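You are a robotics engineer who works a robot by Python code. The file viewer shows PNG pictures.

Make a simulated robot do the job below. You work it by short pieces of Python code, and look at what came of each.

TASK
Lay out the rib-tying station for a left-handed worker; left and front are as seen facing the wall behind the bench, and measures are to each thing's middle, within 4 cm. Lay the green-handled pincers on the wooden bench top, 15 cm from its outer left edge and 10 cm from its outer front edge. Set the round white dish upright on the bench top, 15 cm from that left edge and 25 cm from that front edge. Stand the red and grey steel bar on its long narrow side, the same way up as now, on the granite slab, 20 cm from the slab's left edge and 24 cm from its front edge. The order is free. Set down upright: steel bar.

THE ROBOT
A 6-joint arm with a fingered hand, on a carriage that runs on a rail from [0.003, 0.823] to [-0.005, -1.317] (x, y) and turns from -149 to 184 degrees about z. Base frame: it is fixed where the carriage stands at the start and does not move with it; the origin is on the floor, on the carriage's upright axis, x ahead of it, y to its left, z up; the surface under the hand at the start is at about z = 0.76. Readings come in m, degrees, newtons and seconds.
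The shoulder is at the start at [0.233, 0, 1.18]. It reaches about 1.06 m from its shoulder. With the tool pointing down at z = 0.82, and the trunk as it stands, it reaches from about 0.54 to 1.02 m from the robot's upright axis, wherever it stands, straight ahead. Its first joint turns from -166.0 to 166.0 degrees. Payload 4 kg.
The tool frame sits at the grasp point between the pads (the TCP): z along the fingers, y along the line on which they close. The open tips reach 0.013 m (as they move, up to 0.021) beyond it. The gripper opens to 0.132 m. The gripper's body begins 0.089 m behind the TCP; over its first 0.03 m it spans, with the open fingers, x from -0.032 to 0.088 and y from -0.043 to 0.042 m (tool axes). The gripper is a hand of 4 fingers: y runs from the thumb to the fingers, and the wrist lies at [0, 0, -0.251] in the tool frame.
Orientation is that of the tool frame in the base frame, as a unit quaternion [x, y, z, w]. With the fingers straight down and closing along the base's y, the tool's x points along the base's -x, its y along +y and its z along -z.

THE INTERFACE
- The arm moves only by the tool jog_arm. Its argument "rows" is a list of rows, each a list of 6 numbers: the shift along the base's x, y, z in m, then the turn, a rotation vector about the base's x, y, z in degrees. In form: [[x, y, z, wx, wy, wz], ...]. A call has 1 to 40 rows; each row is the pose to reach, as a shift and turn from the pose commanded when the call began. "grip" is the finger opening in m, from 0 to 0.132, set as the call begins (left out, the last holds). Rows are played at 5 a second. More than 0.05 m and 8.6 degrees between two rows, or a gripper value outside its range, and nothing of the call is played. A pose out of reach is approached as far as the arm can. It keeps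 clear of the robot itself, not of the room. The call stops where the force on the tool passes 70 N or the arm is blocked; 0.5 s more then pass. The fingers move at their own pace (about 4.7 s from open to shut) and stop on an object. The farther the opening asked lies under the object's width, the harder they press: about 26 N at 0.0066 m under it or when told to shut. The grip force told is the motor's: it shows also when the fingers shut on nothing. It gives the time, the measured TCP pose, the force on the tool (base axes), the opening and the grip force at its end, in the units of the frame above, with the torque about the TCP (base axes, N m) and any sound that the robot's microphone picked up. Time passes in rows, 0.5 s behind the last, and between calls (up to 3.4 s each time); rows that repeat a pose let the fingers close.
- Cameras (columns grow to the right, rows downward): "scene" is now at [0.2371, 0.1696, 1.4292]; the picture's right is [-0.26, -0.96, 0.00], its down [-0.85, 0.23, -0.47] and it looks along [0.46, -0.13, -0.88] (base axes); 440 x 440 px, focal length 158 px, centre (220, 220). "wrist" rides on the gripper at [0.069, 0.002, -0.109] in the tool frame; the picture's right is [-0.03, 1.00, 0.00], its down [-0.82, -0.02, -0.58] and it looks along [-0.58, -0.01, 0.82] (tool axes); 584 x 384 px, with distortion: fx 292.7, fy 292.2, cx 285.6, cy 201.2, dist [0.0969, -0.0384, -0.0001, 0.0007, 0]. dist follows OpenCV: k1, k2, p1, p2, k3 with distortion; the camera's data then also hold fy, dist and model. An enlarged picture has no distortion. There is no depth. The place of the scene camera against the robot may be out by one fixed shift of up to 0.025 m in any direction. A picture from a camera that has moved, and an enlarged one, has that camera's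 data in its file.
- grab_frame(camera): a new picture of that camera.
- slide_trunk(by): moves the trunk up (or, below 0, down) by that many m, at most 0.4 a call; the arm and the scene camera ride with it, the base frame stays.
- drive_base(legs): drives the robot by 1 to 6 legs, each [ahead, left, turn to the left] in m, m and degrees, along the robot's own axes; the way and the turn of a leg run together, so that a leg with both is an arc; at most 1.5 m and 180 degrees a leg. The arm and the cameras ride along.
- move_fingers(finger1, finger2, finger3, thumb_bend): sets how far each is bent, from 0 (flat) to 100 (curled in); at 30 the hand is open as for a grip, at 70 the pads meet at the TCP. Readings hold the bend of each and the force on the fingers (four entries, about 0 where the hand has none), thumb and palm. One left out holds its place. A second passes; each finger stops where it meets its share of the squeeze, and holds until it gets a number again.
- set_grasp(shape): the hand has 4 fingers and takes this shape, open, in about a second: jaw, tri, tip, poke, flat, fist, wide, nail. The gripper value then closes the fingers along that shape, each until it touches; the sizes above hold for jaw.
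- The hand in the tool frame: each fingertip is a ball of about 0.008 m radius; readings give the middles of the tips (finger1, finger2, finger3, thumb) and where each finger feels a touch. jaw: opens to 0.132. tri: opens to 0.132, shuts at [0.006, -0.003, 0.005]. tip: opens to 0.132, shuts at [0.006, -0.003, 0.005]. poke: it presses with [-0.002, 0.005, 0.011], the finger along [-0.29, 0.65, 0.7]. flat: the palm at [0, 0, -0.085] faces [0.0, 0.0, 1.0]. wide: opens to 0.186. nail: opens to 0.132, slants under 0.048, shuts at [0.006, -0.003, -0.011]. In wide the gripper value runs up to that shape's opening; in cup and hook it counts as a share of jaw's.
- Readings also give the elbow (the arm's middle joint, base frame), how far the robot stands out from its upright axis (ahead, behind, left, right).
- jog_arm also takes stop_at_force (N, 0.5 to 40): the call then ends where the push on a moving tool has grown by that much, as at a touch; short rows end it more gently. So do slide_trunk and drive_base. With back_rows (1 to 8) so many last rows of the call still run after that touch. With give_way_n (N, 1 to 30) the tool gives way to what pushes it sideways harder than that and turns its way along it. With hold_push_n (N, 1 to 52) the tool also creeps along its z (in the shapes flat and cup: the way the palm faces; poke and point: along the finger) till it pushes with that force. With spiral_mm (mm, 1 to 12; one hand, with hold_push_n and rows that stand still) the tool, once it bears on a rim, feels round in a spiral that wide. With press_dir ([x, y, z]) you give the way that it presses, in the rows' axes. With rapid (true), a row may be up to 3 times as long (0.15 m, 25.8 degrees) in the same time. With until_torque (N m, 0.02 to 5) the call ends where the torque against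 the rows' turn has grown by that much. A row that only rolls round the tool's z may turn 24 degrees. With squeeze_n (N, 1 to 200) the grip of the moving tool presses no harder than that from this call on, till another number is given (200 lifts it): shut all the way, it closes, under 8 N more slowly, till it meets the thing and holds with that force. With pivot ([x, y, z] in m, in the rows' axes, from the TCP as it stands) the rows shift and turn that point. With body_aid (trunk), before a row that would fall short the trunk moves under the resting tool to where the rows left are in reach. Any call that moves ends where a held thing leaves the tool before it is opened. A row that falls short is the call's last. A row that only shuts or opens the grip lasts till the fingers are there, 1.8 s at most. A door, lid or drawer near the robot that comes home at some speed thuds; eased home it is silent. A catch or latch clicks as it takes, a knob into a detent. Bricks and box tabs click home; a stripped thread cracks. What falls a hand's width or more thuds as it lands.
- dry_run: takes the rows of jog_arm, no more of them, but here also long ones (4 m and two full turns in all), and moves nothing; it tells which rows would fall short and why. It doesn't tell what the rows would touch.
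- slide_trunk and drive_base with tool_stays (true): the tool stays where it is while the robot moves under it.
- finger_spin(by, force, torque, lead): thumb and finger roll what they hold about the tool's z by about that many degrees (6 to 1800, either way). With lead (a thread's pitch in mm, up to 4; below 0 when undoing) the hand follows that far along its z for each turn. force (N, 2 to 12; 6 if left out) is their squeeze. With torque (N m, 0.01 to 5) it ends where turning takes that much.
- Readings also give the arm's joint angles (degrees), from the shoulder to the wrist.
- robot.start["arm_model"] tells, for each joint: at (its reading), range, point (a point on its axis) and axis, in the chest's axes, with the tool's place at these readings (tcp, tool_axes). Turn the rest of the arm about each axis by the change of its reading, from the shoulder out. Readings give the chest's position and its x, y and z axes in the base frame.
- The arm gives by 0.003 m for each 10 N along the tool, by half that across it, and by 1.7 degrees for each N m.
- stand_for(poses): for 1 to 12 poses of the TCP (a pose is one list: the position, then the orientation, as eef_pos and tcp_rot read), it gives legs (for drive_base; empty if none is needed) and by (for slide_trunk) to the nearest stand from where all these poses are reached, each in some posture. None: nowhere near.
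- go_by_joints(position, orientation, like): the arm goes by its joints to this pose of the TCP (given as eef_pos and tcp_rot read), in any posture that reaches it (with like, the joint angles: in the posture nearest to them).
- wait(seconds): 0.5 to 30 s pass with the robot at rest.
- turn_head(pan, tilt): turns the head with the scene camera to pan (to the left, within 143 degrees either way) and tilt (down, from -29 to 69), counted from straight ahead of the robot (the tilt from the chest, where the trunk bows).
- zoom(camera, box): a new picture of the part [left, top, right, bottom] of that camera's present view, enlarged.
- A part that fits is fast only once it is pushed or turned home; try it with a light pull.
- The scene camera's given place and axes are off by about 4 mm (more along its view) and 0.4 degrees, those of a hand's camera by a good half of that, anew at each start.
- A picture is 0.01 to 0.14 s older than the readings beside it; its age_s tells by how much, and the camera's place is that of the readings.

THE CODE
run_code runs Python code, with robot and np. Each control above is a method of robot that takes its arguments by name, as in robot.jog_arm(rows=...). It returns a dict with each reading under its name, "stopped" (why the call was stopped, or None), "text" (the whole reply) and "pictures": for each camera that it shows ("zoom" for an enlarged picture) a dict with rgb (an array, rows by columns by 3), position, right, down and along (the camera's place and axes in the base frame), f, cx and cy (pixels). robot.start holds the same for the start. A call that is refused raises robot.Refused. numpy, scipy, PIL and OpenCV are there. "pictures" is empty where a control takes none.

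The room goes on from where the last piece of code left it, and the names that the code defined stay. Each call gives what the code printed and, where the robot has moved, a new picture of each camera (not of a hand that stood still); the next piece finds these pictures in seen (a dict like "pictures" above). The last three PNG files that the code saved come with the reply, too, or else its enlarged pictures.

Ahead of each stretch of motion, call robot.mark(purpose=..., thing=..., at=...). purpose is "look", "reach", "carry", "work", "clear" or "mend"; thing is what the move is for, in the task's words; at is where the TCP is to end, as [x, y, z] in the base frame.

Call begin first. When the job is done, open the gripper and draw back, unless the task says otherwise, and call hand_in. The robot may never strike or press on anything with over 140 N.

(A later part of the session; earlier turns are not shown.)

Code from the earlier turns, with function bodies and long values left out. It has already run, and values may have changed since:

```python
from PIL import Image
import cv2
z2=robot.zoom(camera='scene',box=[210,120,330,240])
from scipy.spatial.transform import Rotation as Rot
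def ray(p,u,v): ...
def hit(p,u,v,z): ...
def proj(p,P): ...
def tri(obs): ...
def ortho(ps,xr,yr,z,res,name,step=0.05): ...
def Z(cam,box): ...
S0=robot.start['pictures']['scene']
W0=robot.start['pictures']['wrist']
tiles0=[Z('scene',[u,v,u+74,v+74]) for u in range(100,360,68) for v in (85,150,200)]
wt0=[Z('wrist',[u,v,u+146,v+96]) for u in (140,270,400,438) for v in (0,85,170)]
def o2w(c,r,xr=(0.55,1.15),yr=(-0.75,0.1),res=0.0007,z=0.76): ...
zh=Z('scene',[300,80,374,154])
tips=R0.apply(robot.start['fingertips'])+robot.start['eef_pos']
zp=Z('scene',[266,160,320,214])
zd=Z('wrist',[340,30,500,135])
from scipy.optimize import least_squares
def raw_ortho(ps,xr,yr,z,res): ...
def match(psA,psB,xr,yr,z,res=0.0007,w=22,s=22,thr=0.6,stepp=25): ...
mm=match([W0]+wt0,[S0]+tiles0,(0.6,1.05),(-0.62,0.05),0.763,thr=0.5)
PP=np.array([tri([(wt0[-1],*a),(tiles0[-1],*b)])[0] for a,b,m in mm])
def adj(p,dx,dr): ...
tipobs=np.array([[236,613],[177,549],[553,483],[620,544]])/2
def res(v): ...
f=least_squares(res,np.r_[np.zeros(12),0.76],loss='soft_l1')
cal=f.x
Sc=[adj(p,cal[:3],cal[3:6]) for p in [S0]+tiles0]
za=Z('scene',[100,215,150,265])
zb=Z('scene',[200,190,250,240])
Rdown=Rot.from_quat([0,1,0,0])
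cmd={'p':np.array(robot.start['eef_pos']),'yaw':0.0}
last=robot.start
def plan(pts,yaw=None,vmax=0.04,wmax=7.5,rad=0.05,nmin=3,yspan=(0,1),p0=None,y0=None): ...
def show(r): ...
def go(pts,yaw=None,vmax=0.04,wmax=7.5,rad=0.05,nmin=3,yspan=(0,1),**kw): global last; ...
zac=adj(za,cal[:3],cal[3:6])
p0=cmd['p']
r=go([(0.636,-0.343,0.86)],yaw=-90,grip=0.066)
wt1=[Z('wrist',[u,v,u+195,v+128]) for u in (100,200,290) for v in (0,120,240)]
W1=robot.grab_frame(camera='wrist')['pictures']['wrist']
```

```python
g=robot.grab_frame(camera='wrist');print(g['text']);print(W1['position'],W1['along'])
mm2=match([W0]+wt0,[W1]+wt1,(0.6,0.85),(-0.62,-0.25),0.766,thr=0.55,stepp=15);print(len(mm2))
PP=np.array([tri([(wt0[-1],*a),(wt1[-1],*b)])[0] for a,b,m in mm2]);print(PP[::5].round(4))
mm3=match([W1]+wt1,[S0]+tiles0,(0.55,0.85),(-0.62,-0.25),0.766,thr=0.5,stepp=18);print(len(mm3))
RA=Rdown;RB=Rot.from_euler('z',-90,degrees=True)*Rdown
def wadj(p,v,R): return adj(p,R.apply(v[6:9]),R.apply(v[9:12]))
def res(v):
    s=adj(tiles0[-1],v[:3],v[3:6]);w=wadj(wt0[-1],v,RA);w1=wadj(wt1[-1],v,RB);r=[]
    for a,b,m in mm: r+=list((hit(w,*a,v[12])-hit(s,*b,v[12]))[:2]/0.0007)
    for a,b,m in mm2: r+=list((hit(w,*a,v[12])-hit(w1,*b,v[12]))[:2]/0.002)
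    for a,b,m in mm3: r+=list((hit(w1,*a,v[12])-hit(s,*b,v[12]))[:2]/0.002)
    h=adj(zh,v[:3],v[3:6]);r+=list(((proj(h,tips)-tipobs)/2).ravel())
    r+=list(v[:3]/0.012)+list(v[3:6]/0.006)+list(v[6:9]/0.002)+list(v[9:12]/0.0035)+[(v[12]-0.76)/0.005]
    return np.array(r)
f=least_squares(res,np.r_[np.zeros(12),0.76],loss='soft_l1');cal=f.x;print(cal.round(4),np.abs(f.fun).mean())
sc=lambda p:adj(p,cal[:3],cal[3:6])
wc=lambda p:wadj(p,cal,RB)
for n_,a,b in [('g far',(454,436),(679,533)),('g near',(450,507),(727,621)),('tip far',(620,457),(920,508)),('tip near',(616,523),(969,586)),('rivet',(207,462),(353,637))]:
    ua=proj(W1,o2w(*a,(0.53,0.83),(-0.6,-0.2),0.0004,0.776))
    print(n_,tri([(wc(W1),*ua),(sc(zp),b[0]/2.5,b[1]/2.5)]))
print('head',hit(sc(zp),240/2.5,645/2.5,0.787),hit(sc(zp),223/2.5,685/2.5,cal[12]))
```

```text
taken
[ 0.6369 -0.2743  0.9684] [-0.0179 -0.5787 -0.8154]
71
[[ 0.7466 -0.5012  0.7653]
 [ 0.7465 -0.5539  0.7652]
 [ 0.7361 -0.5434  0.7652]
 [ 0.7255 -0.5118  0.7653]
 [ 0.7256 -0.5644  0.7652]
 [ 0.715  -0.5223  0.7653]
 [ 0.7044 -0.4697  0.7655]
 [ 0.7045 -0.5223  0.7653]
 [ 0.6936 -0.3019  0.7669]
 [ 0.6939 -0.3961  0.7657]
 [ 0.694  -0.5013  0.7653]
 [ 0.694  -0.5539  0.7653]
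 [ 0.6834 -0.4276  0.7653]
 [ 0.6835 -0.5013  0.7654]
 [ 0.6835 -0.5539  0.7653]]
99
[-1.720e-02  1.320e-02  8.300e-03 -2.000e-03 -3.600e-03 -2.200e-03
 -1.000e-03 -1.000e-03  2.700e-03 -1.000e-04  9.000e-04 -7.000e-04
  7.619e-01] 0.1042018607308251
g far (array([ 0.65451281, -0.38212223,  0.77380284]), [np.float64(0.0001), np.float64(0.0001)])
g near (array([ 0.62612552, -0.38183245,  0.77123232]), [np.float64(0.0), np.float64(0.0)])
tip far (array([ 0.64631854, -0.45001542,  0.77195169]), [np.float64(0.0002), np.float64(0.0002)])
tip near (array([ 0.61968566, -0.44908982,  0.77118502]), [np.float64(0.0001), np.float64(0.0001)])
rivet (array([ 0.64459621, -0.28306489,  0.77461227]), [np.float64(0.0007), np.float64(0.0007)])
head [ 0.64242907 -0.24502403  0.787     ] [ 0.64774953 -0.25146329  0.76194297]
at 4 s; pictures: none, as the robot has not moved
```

```python
robot.mark(purpose='reach',thing='green-handled pincers',at=[0.6412,-0.346,0.776])
r=go([(0.6412,-0.346,0.83),(0.6412,-0.346,0.785)],yaw=-94,vmax=0.025,yspan=(0,0.6),grip=0.056)
r=go([(0.6412,-0.346,0.770)],vmax=0.003,stop_at_force=2.5)
print(r['text'])
```

```text
{'stopped': None, 'time': 5.1, 'eef_pos': [0.6415, -0.3456, 0.7864], 'tcp_rot': [0.731, 0.683, -0.002, -0.002], 'force': [0.4, -0.4, -0.2], 'moment': [0.01, -0.01, 0.0], 'grip_width': 0.0561, 'grip_force': 0.0, 'finger forces': [0.0, 0.0, 0.0, 0.1, 0.1, 0.1], 'fingertips': [[0.0182, 0.0358, 0.006], [-0.0181, 0.0362, 0.0053], [-0.0179, -0.0357, 0.0045], [0.0176, -0.0354, 0.0045]], 'joint angles': [40.2, 56.6, 0.0, 104.3, -0.5, 19.2, -35.8]}
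{'stopped': "stopped in row 6: the force on the tool changed by as much as was asked; the commanded pose now lies on the row's line, as far along as the tool got", 'time': 6.8, 'eef_pos': [0.6411, -0.3455, 0.7752], 'tcp_rot': [0.731, 0.683, -0.001, -0.001], 'force': [0.3, 0.0, 0.6], 'moment': [0.01, 0.04, 0.03], 'grip_width': 0.0558, 'grip_force': 0.1, 'finger forces': [0.2, 0.2, 0.0, 0.0, 0.1, 0.0], 'fingertips': [[0.0183, 0.0356, 0.0051], [-0.0181, 0.0362, 0.0053], [-0.0179, -0.0357, 0.0045], [0.0176, -0.0354, 0.0045]], 'joint angles': [40.3, 57.9, 0.0, 103.9, -0.5, 18.4, -35.8]}
["stopped in row 6: the force on the tool changed by as much as was asked; the commanded pose now lies on the row's line, as far along as the tool got"]
time: 6.8
eef_pos: [0.6411, -0.3455, 0.7752]
tcp_rot: [0.731, 0.683, -0.001, -0.001]
force: [0.3, 0.0, 0.6]
moment: [0.01, 0.04, 0.03]
grip_width: 0.0558
grip_force: 0.1
shape: jaw
bend: [53.0, 53.0, 53.0, 53.0]
finger forces: [0.2, 0.2, 0.0, 0.0, 0.1, 0.0]
fingertips: [[0.0183, 0.0356, 0.0051], [-0.0181, 0.0362, 0.0053], [-0.0179, -0.0357, 0.0045], [0.0176, -0.0354, 0.0045]]
joint angles: [40.3, 57.9, 0.0, 103.9, -0.5, 18.4, -35.8]
elbow: [0.5228, -0.2493, 1.3703]
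joints allow a turn about the tool's z of: [210.0, -130.0]
trunk travel left (down, up): [-0.495, 0.133]
robot x, y, heading: [0.0003, -0.0001, 0.2]
stands out: [0.711, 0.3, 1.054, 1.547]
chest position: [0.2332, 0.0009, 1.1795]
chest axes: [[1.0, 0.0, 0.0], [0.0, 1.0, 0.0], [0.0, 0.0, 1.0]]
head pan, tilt: [-15.3, 61.7]
stopped in row 6: the force on the tool changed by as much as was asked; the commanded pose now lies on the row's line, as far along as the tool got
at 7 s; pictures: scene, wrist
```

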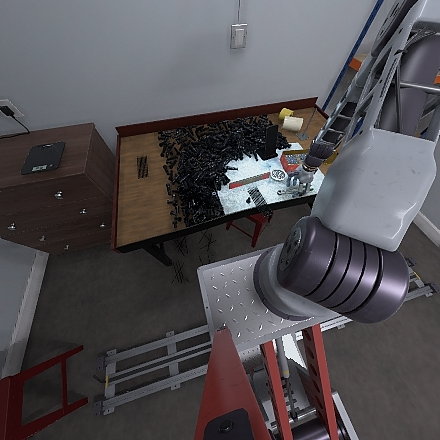

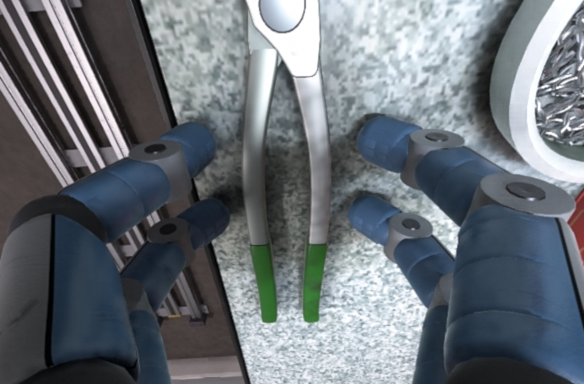

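```python
r=robot.jog_arm(rows=[[0,0,0,0,0,0]],grip=0.0,squeeze_n=20);last=r;print(r['text'])
```

```text
time: 8.6
eef_pos: [0.6395, -0.347, 0.7746]
tcp_rot: [0.731, 0.683, -0.001, -0.001]
force: [0.5, 0.1, 0.3]
mean force: [-0.04, -0.12, 0.22]
moment: [-0.06, -0.05, -0.04]
grip_width: 0.0311
grip_force: 19.9
shape: jaw
bend: [61.0, 60.0, 61.0, 61.0]
finger forces: [17.8, 18.2, 17.8, 0.0, 18.0, 0.0]
fingertips: [[0.0184, 0.0214, 0.0053], [-0.0174, 0.0241, 0.0048], [-0.0185, -0.0246, 0.0051], [0.0178, -0.0222, 0.0054]]
touch: [[0.0185, 0.0183, 0.004], [-0.0187, 0.0204, 0.0056], [-0.0179, -0.0188, 0.005], [0.0177, -0.0168, 0.0049]]
joint angles: [40.3, 57.9, 0.0, 104.0, -0.6, 18.2, -35.7]
elbow: [0.5228, -0.2493, 1.3703]
joints allow a turn about the tool's z of: [210.0, -130.0]
trunk travel left (down, up): [-0.495, 0.133]
robot x, y, heading: [0.0003, -0.0001, 0.2]
stands out: [0.703, 0.3, 1.054, 1.547]
chest position: [0.2333, 0.0009, 1.1795]
chest axes: [[1.0, 0.0, 0.0], [0.0, 1.0, 0.0], [0.0, 0.0, 1.0]]
head pan, tilt: [-15.3, 61.7]
at 9 s; pictures: scene, wrist
```

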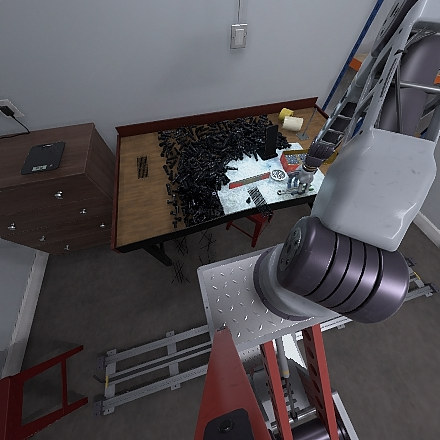

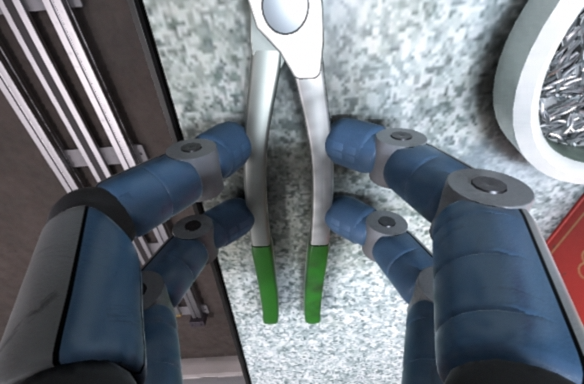

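```python
zac=sc(za)
for n_,uv in {'outer corner':(186,600),'inner':(247,585),'front':(878,412),'left far':(217,2)}.items(): print(n_,hit(zac,uv[0]/2,uv[1]/2,0.76).round(4))
for z in (0.735,0.74,0.745): print(z,hit(zac,312/2,1,z).round(4),hit(zac,277/2,1,0.76).round(4))
Sc=[sc(p) for p in [S0]+tiles0]
ortho(Sc,(0.5,1.05),(0.1,0.7),0.745,0.0006,'os.png',0.05)
rows=plan([(0.641,-0.346,0.88),(0.665,0.445,0.88),(0.665,0.445,0.81)],yaw=-90,rad=0.07);print(len(rows));print(robot.dry_run(rows=rows)['text'])
```

```text
outer corner [0.5621 0.5899 0.76  ]
inner [0.5622 0.5753 0.76  ]
front [0.5676 0.4192 0.76  ]
left far [0.7428 0.5906 0.76  ]
0.735 [0.7548 0.579  0.735 ] [0.7384 0.5744 0.76  ]
0.74 [0.751  0.5761 0.74  ] [0.7384 0.5744 0.76  ]
0.745 [0.7472 0.5733 0.745 ] [0.7384 0.5744 0.76  ]
31
every row is in reach
fingertips at the last pose, as now bent (base frame): [[0.686, 0.462, 0.805], [0.688, 0.426, 0.805], [0.64, 0.426, 0.805], [0.642, 0.462, 0.805]]
at 9 s; pictures: scene, wrist, os.png
```

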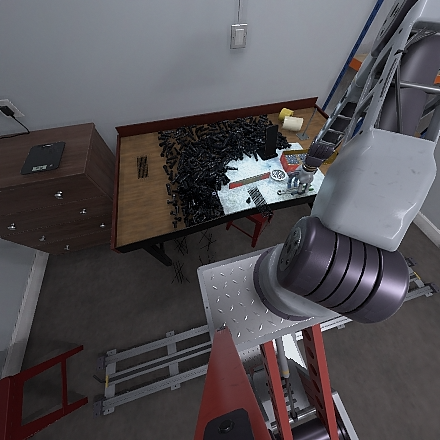

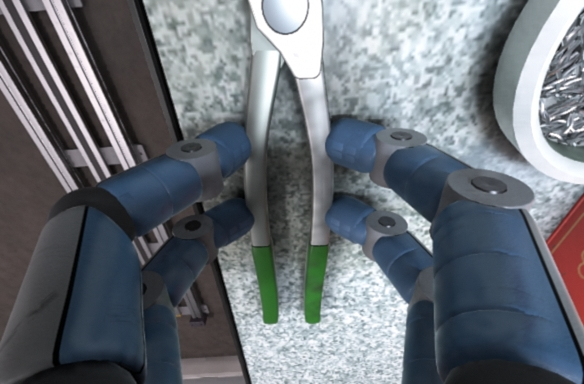

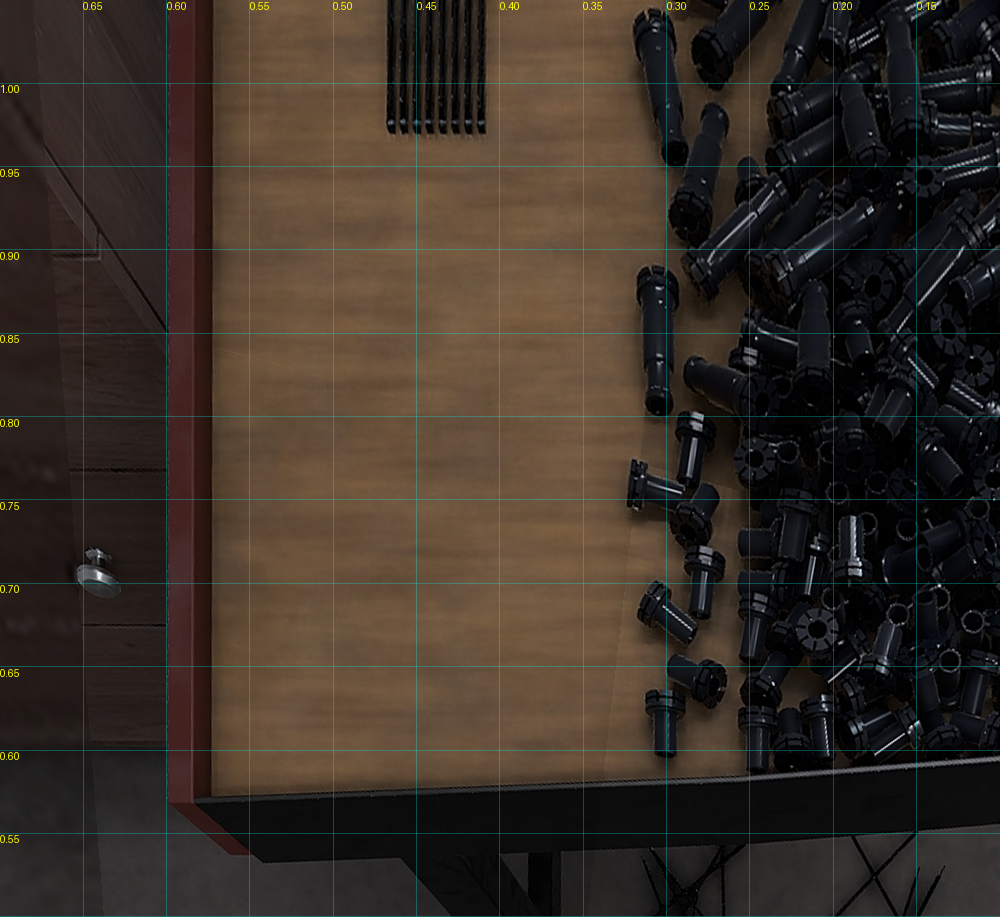

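```python
robot.mark(purpose='carry',thing='green-handled pincers',at=[0.665,0.445,0.757])
r=go([(0.641,-0.346,0.88),(0.665,0.445,0.88),(0.665,0.445,0.80)],yaw=-90,rad=0.07)
wt2=[Z('wrist',[u,v,u+195,v+128]) for u in (0,130,260,389) for v in (0,120,250)]
W2=robot.grab_frame(camera='wrist')['pictures']['wrist']
ortho([wc(p) for p in [W2]+wt2],(0.5,1.05),(0.1,0.7),0.745,0.0006,'ow.png',0.05)
```

```text
{'stopped': None, 'time': 15.2, 'eef_pos': [0.6658, 0.4441, 0.8003], 'tcp_rot': [0.708, 0.707, 0.0, -0.001], 'force': [-0.3, -0.7, -1.7], 'moment': [0.02, 0.03, 0.0], 'grip_width': 0.0312, 'grip_force': 20.2, 'finger forces': [18.0, 18.1, 17.7, 0.0, 18.4, 0.1], 'fingertips': [[0.0184, 0.0214, 0.0053], [-0.0174, 0.0241, 0.0048], [-0.0185, -0.0246, 0.0051], [0.019, -0.0217, 0.0045]], 'joint angles': [-45.8, 60.8, 0.0, 87.9, 0.1, 31.4, 45.8]}
['touch: [[0.0188, 0.0182, 0.005], [-0.018, 0.0189, 0.0051], [-0.0174, -0.0194, 0.0046], [0.0184, -0.0169, 0.0051]]']
at 15 s; pictures: scene, wrist, ow.png
```

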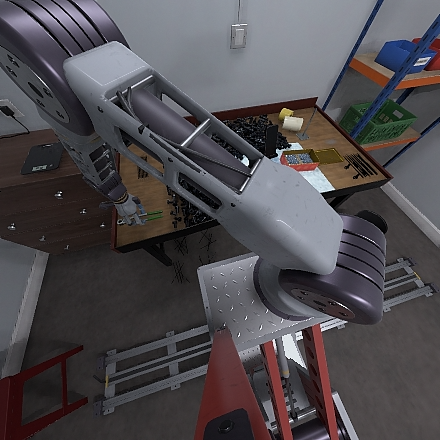

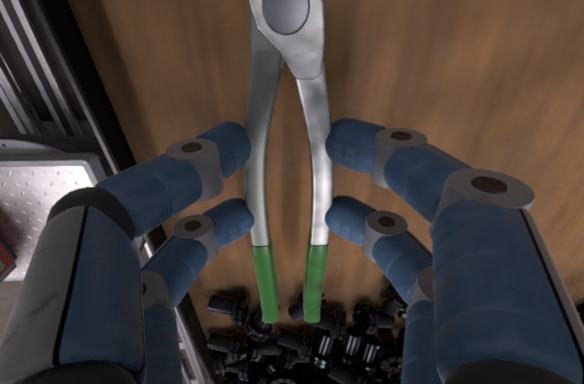

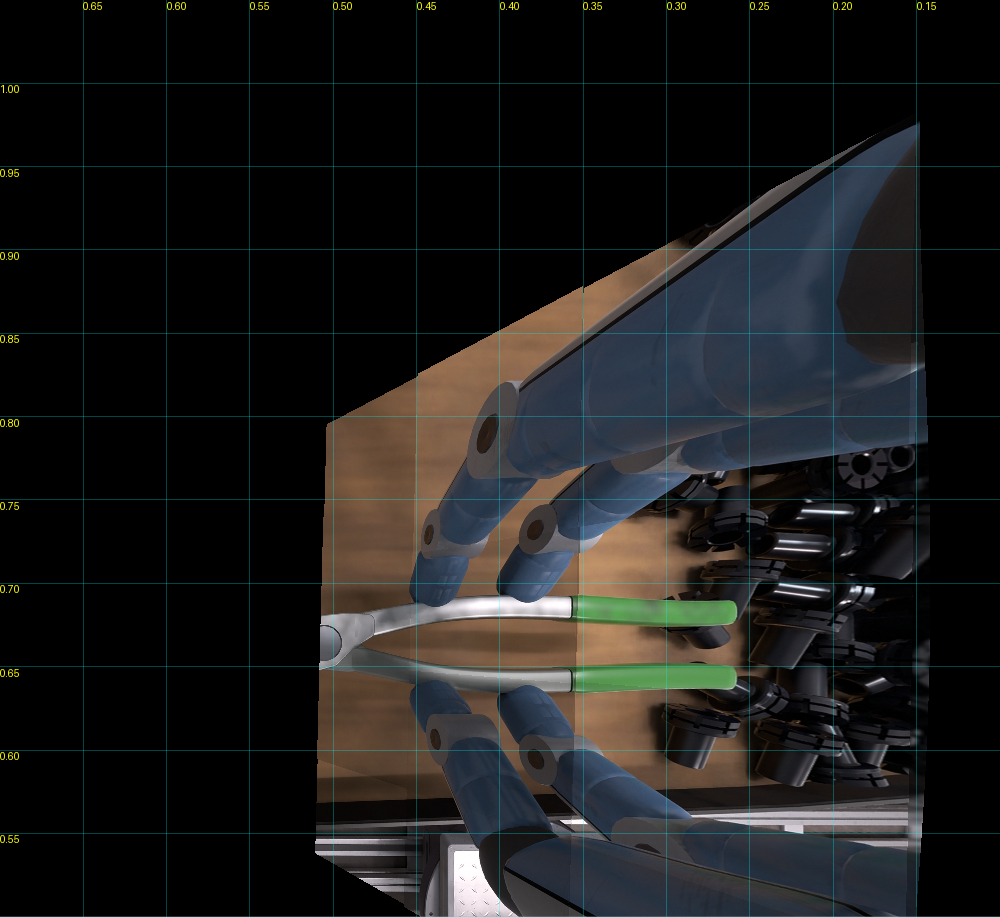

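```python
r=go([(0.666,0.445,0.738)],vmax=0.006,stop_at_force=3)
```

```text
{'stopped': "stopped in row 11: the force on the tool changed by as much as was asked; the commanded pose now lies on the row's line, as far along as the tool got", 'time': 18.2, 'eef_pos': [0.6657, 0.4434, 0.7568], 'tcp_rot': [0.708, 0.707, 0.0, 0.0], 'force': [0.7, -0.3, -1.2], 'moment': [0.0, 0.02, -0.01], 'grip_width': 0.0313, 'grip_force': 19.9, 'finger forces': [18.3, 19.0, 18.5, 0.0, 18.8, 0.0], 'fingertips': [[0.0184, 0.0214, 0.0053], [-0.0174, 0.0241, 0.0048], [-0.0185, -0.0246, 0.0051], [0.019, -0.0217, 0.0045]], 'joint angles': [-45.8, 65.7, 0.0, 85.3, 0.0, 29.0, 45.8]}
['touch: [[0.018, 0.0178, 0.0057], [-0.0179, 0.0194, 0.005], [-0.0183, -0.0181, 0.0048], [0.0176, -0.0159, 0.0055]]', "stopped in row 11: the force on the tool changed by as much as was asked; the commanded pose now lies on the row's line, as far along as the tool got"]
at 18 s; pictures: scene, wrist
```

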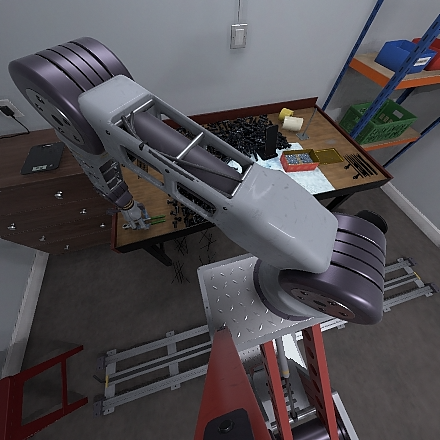

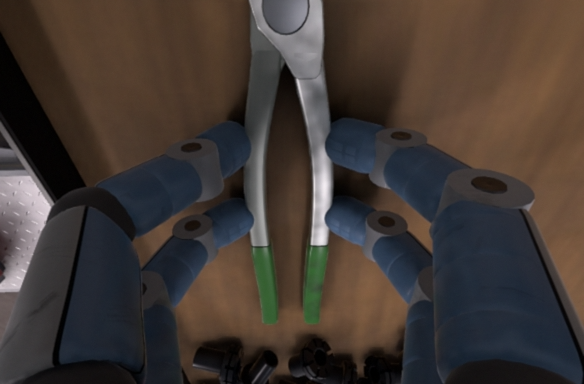

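```python
zdc=wadj(zd,cal,RA);zpc=sc(zp)
rimW=np.array([(470,144),(600,187),(668,270),(689,360),(668,474),(600,579),(500,661),(370,690),(250,660),(175,580),(148,470),(175,360),(250,245),(350,175)])/2
rimS=np.array([(240,171),(330,192),(400,247),(422,305),(400,365),(350,398),(280,411),(200,396),(130,350),(92,280),(115,215),(170,181)])/2.5
def rr(v):
    return [np.linalg.norm(hit(zdc,*u,v[2])[:2]-v[:2])-v[3] for u in rimW]+[np.linalg.norm(hit(zpc,*u,v[2])[:2]-v[:2])-v[3] for u in rimS]
f=least_squares(rr,[0.76,-0.3,0.79,0.044]);print('dish',f.x.round(4),np.round(f.fun,4))
print('dish bottom edge',[(np.linalg.norm(hit(zpc,u/2.5,v/2.5,0.762)[:2]-f.x[:2])).round(4) for u,v in[(260,446),(180,430),(115,385),(340,428)]])
print('bar top front right',tri([(zdc,764/2,489/2),(zpc,96/2.5,262/2.5)]))
print('bar top back right',tri([(zdc,753/2,544/2),(zpc,84/2.5,238/2.5)]))
print('bar bottom front right',tri([(zdc,686/2,422/2),(zpc,57/2.5,368/2.5)]))
z2c=sc(z2['pictures']['zoom'])
ortho(Sc,(0.58,0.98),(-0.4,0.1),0.762,0.0004,'os.png',0.02)
ortho(Sc,(0.58,0.98),(-0.4,0.1),0.80,0.0004,'os2.png',0.02)
```

```text
dish [ 0.7575 -0.3058  0.7828  0.0445] [ 0.0003 -0.0005 -0.0004 -0.      0.0002  0.      0.0009 -0.0002 -0.0002
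 -0.0002  0.0002 -0.0003  0.0001 -0.     -0.0002  0.0006  0.0006  0.0002
 -0.0004 -0.0005  0.0002  0.0007  0.0001  0.0002 -0.0005 -0.0007]
dish bottom edge [np.float64(0.0382), np.float64(0.0381), np.float64(0.0388), np.float64(0.0399)]
bar top front right (array([ 0.76181909, -0.25423272,  0.8017729 ]), [np.float64(0.0001), np.float64(0.0001)])
bar top back right (array([ 0.7702812 , -0.25413964,  0.80263584]), [np.float64(0.0003), np.float64(0.0003)])
bar bottom front right (array([ 0.76032977, -0.25273446,  0.76459877]), [np.float64(0.0008), np.float64(0.0008)])
at 18 s; pictures: os.png, os2.png
```

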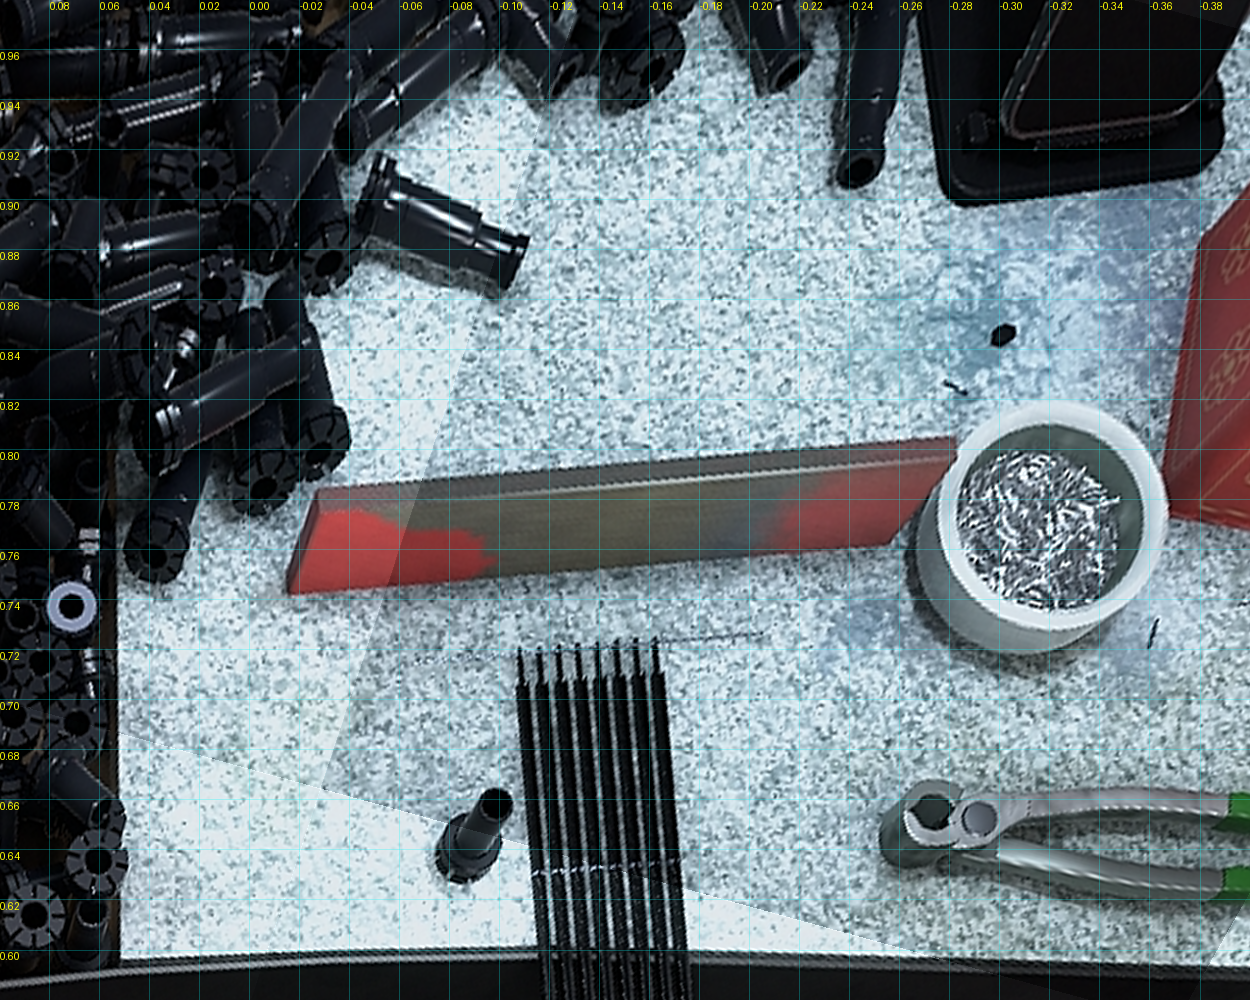

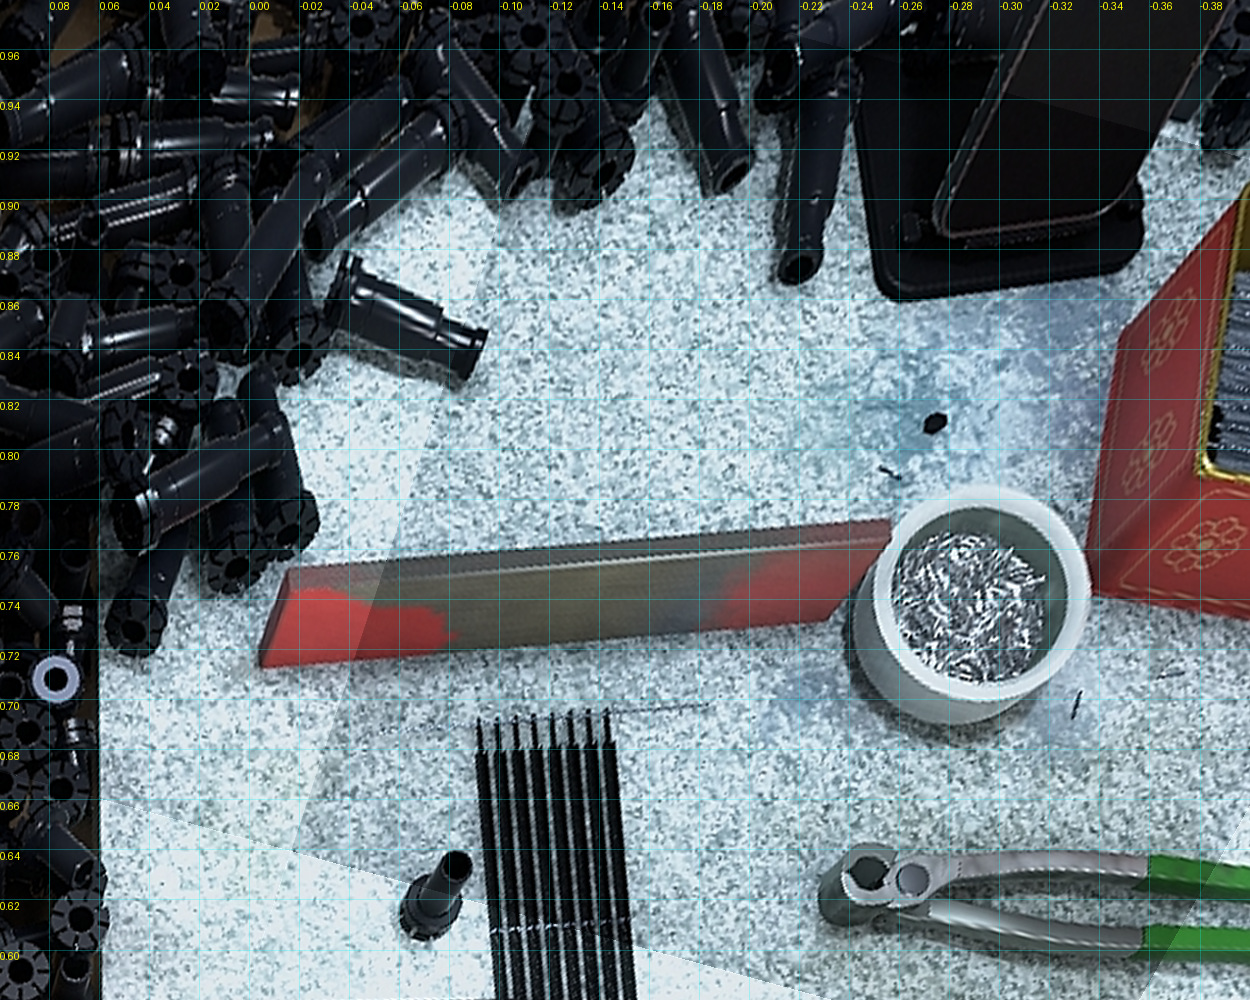

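```python
robot.mark(purpose='clear',thing='green-handled pincers',at=[0.666,0.445,0.86])
r=robot.jog_arm(rows=[[0,0,0,0,0,0]],grip=0.052);show(r)
zq=Z('scene',[105,175,185,255]);ortho([sc(zq)],(0.5,0.9),(0.25,0.65),0.752,0.0006,'os.png',0.05)
robot.mark(purpose='reach',thing='round white dish',at=[0.7575,-0.306,0.778])
r=go([(0.666,0.445,0.88),(0.7575,-0.306,0.89),(0.7575,-0.306,0.835)],rad=0.06,grip=0.106)
wt3=[Z('wrist',[u,v,u+195,v+128]) for u in (0,130,260,389) for v in (0,120,250)]
W3=robot.grab_frame(camera='wrist')['pictures']['wrist']
ortho([wc(p) for p in [W3]+wt3],(0.64,0.9),(-0.45,-0.2),0.783,0.0003,'ow.png',0.02)
```

```text
{'stopped': None, 'time': 19.6, 'eef_pos': [0.6657, 0.4434, 0.7569], 'tcp_rot': [0.708, 0.707, 0.0, 0.0], 'force': [0.0, -1.0, 0.3], 'moment': [-0.02, -0.01, 0.04], 'grip_width': 0.053, 'grip_force': 0.1, 'finger forces': [0.3, 0.0, 0.1, 0.0, 0.0, 0.0], 'fingertips': [[0.0177, 0.0354, 0.0049], [-0.0177, 0.0348, 0.0049], [-0.0187, -0.0335, 0.0045], [0.0193, -0.0344, 0.0048]], 'joint angles': [-45.8, 65.7, 0.0, 85.4, 0.0, 28.9, 45.8]}
['touch: [[0.0179, 0.0354, 0.0146], -, -, -]']
{'stopped': None, 'time': 26.0, 'eef_pos': [0.7589, -0.3062, 0.8345], 'tcp_rot': [0.708, 0.707, 0.0, 0.0], 'force': [0.2, 0.4, -0.3], 'moment': [0.01, 0.01, -0.02], 'grip_width': 0.1032, 'grip_force': 0.1, 'finger forces': [0.0, 0.0, 0.1, 0.0, 0.1, 0.0], 'fingertips': [[0.0191, 0.0609, 0.0054], [-0.0178, 0.0616, 0.0049], [-0.0182, -0.0606, 0.0049], [0.0191, -0.0604, 0.0051]], 'joint angles': [30.1, 56.1, 0.0, 91.9, 0.0, 32.0, -30.0]}
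at 26 s; pictures: scene, wrist, os.png, ow.png
```

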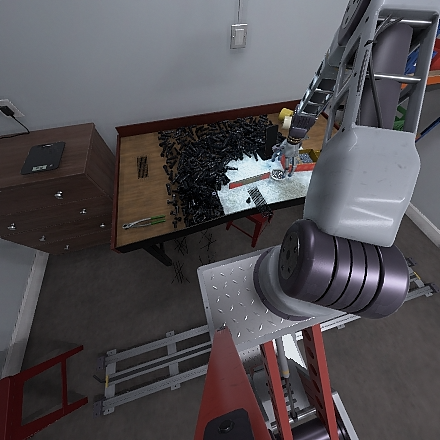

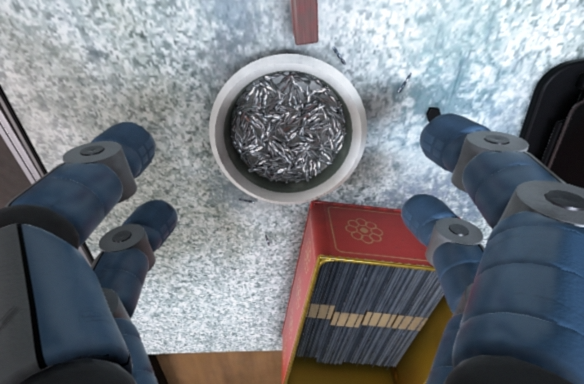

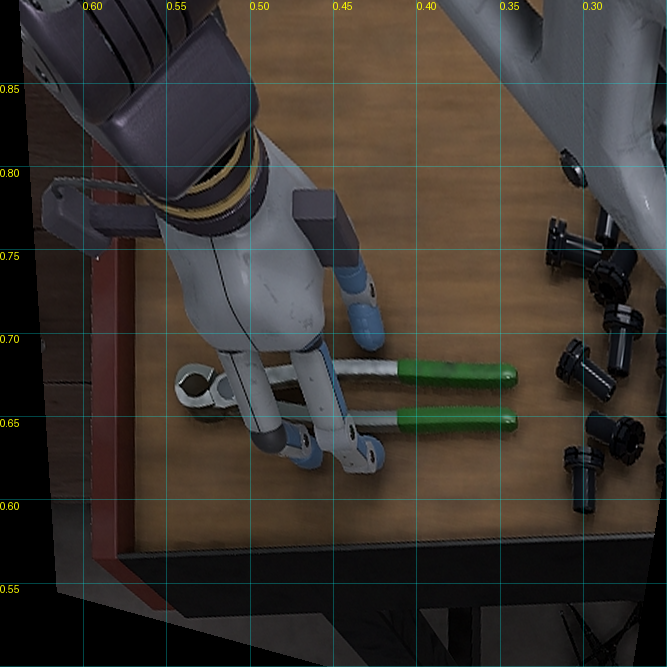

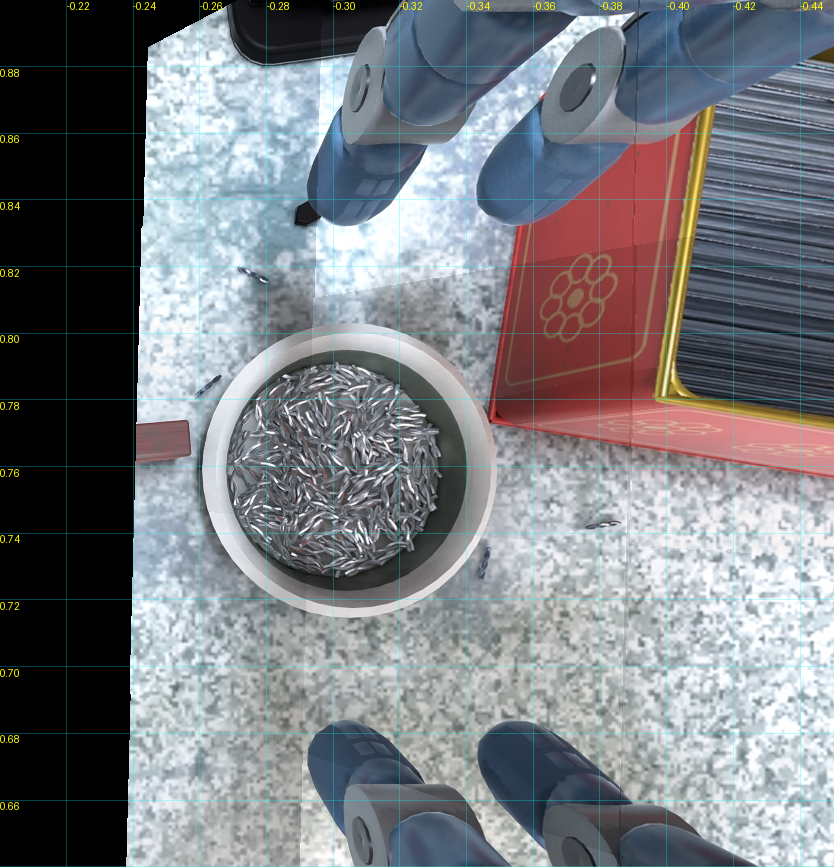

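```python
robot.mark(purpose='reach',thing='round white dish',at=[0.758,-0.3055,0.778])
r=go([(0.758,-0.3055,0.778)],vmax=0.008,stop_at_force=5)
if not r['stopped']:
    r=robot.jog_arm(rows=[[0,0,0,0,0,0]],grip=0.0,squeeze_n=12);last=r;show(r)
```

```text
{'stopped': None, 'time': 29.0, 'eef_pos': [0.7586, -0.3039, 0.7777], 'tcp_rot': [0.708, 0.707, 0.0, 0.0], 'force': [-0.1, 0.1, -0.6], 'moment': [0.01, -0.01, 0.01], 'grip_width': 0.1032, 'grip_force': 0.0, 'finger forces': [0.0, 0.1, 0.0, 0.0, 0.0, 0.1], 'fingertips': [[0.0191, 0.0609, 0.0054], [-0.0178, 0.0616, 0.0049], [-0.0182, -0.0606, 0.0049], [0.0191, -0.0604, 0.0051]], 'joint angles': [30.1, 62.4, 0.0, 89.4, 0.0, 28.2, -30.0]}
{'stopped': None, 'time': 31.3, 'eef_pos': [0.7587, -0.3043, 0.7776], 'tcp_rot': [0.708, 0.707, 0.0, 0.0], 'force': [0.0, -0.4, -0.4], 'moment': [0.01, -0.01, 0.01], 'grip_width': 0.0718, 'grip_force': 11.8, 'finger forces': [10.8, 10.0, 10.6, 0.1, 9.4, 0.1], 'fingertips': [[0.018, 0.0418, 0.0048], [-0.0184, 0.0444, 0.0061], [-0.0175, -0.0445, 0.0051], [0.0177, -0.0449, 0.0049]], 'joint angles': [30.2, 62.4, 0.0, 89.4, -0.1, 28.2, -30.0]}
['touch: [[0.0162, 0.037, 0.0039], [-0.0161, 0.0391, 0.0049], [-0.0157, -0.041, 0.0049], [0.016, -0.0395, 0.001]]']
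at 31 s; pictures: scene, wrist
```

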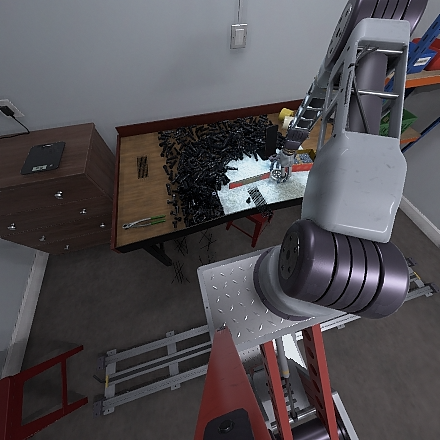

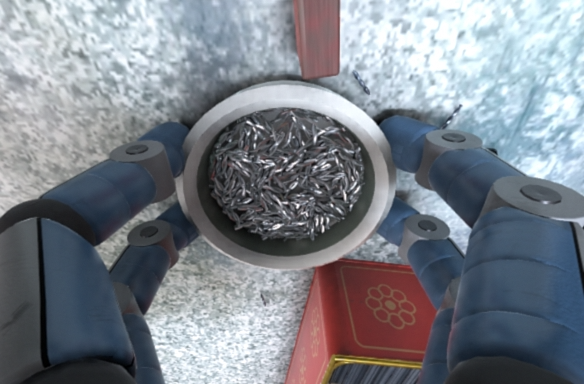

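```python
robot.mark(purpose='carry',thing='round white dish',at=[0.815,0.441,0.7595])
pts=[(0.754,-0.311,0.90),(0.815,0.441,0.90),(0.815,0.441,0.778)]
rows=plan(pts,vmax=0.035,rad=0.055);d=robot.dry_run(rows=rows)['text'];print(len(rows),d)
if d.startswith('every row'):
    r=go(pts,vmax=0.035,rad=0.055)
```

```text
37 every row is in reach
fingertips at the last pose, as now bent (base frame): [[0.857, 0.459, 0.772], [0.858, 0.423, 0.771], [0.769, 0.423, 0.772], [0.771, 0.459, 0.772]]
{'stopped': None, 'time': 38.9, 'eef_pos': [0.8146, 0.4413, 0.7756], 'tcp_rot': [0.708, 0.707, 0.0, -0.001], 'force': [0.2, 0.6, -1.2], 'moment': [0.0, -0.08, 0.0], 'grip_width': 0.0715, 'grip_force': 11.6, 'finger forces': [11.1, 10.0, 11.0, 0.1, 9.6, 0.0], 'fingertips': [[0.018, 0.0418, 0.0048], [-0.0184, 0.0444, 0.0061], [-0.0175, -0.0445, 0.0051], [0.0177, -0.0449, 0.0049]], 'joint angles': [-37.2, 75.8, 0.0, 55.3, 0.0, 48.9, 37.3]}
['touch: [[0.0161, 0.0374, 0.004], [-0.0159, 0.0398, 0.0044], [-0.0159, -0.0412, 0.0053], [0.0161, -0.0399, 0.0015]]']
at 39 s; pictures: scene, wrist
```

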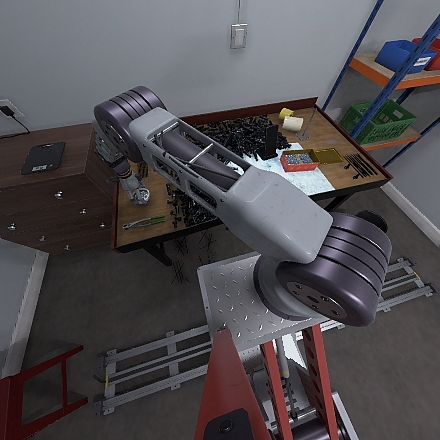

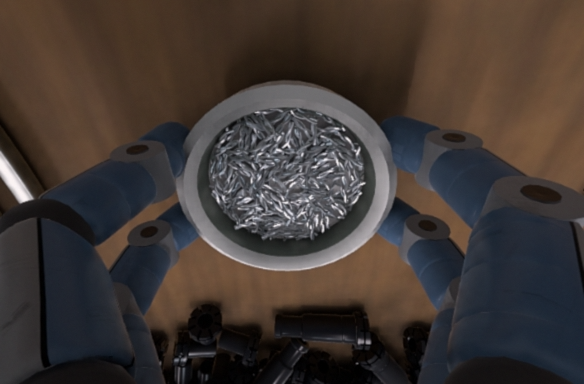

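```python
r=go([(0.815,0.441,0.753)],vmax=0.0035,stop_at_force=2.5)
if r['stopped'] and r['eef_pos'][2]<0.7625:
    robot.mark(purpose='clear',thing='round white dish',at=[0.815,0.441,0.87])
    r=robot.jog_arm(rows=[[0,0,0,0,0,0]],grip=0.105);show(r)
```

```text
{'stopped': "stopped in row 9: the force on the tool changed by as much as was asked; the commanded pose now lies on the row's line, as far along as the tool got", 'time': 41.2, 'eef_pos': [0.8152, 0.4412, 0.7574], 'tcp_rot': [0.708, 0.707, 0.0, 0.0], 'force': [0.0, 0.1, 0.5], 'moment': [0.0, 0.02, -0.01], 'grip_width': 0.0714, 'grip_force': 12.3, 'finger forces': [11.1, 10.2, 11.0, 0.0, 9.6, 0.0], 'fingertips': [[0.018, 0.0418, 0.0048], [-0.0184, 0.0444, 0.0061], [-0.0175, -0.0445, 0.0051], [0.0177, -0.0449, 0.0049]], 'joint angles': [-37.2, 77.9, 0.0, 53.6, 0.0, 48.5, 37.2]}
['touch: [[0.0155, 0.0363, 0.0041], [-0.0153, 0.039, 0.0055], [-0.0161, -0.0402, 0.0049], [0.0158, -0.0389, 0.001]]', "stopped in row 9: the force on the tool changed by as much as was asked; the commanded pose now lies on the row's line, as far along as the tool got"]
{'stopped': None, 'time': 42.8, 'eef_pos': [0.8152, 0.4412, 0.7572], 'tcp_rot': [0.708, 0.707, 0.0, 0.0], 'force': [0.1, -0.3, 0.8], 'moment': [0.01, -0.01, 0.02], 'grip_width': 0.1039, 'grip_force': 0.0, 'finger forces': [0.0, 0.0, 0.1, 0.0, 0.1, 0.0], 'fingertips': [[0.0184, 0.0605, 0.0063], [-0.0181, 0.0599, 0.0062], [-0.017, -0.0604, 0.0062], [0.0186, -0.0604, 0.0057]], 'joint angles': [-37.2, 77.9, 0.0, 53.7, 0.0, 48.5, 37.3]}
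at 43 s; pictures: scene, wrist
```

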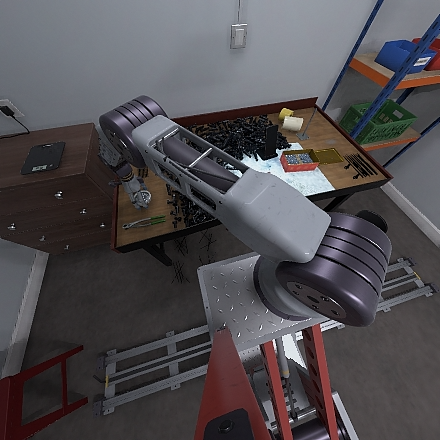

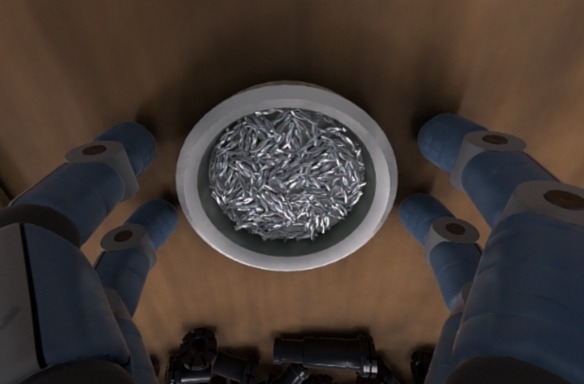

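```python
robot.mark(purpose='reach',thing='red and grey steel bar',at=[0.757,-0.136,0.792])
r=go([(0.815,0.441,0.885),(0.757,-0.136,0.885),(0.757,-0.136,0.845)],yaw=-85.4,rad=0.06,yspan=(0.2,0.95))
wt4=[Z('wrist',[u,v,u+195,v+128]) for u in (0,130,260,389) for v in (0,120,250)]
W4=robot.grab_frame(camera='wrist')['pictures']['wrist']
ortho([wc(p) for p in [W4]+wt4],(0.68,0.84),(-0.3,-0.04),0.802,0.00025,'ow.png',0.02)
ortho([wc(p) for p in [W4]+wt4],(0.58,0.98),(-0.4,0.1),0.762,0.0004,'ow2.png',0.02)
```

```text
{'stopped': None, 'time': 47.9, 'eef_pos': [0.7565, -0.1382, 0.8462], 'tcp_rot': [0.678, 0.735, 0.001, 0.001], 'force': [-0.5, 0.7, -1.0], 'moment': [0.0, 0.0, -0.01], 'grip_width': 0.1038, 'grip_force': 0.1, 'finger forces': [0.0, 0.0, 0.0, 0.0, 0.1, 0.0], 'fingertips': [[0.0184, 0.0605, 0.0063], [-0.0181, 0.0599, 0.0062], [-0.017, -0.0604, 0.0062], [0.0186, -0.0604, 0.0057]], 'joint angles': [14.7, 49.8, 0.0, 105.8, 0.3, 24.4, -19.7]}
at 48 s; pictures: scene, wrist, ow.png, ow2.png
```

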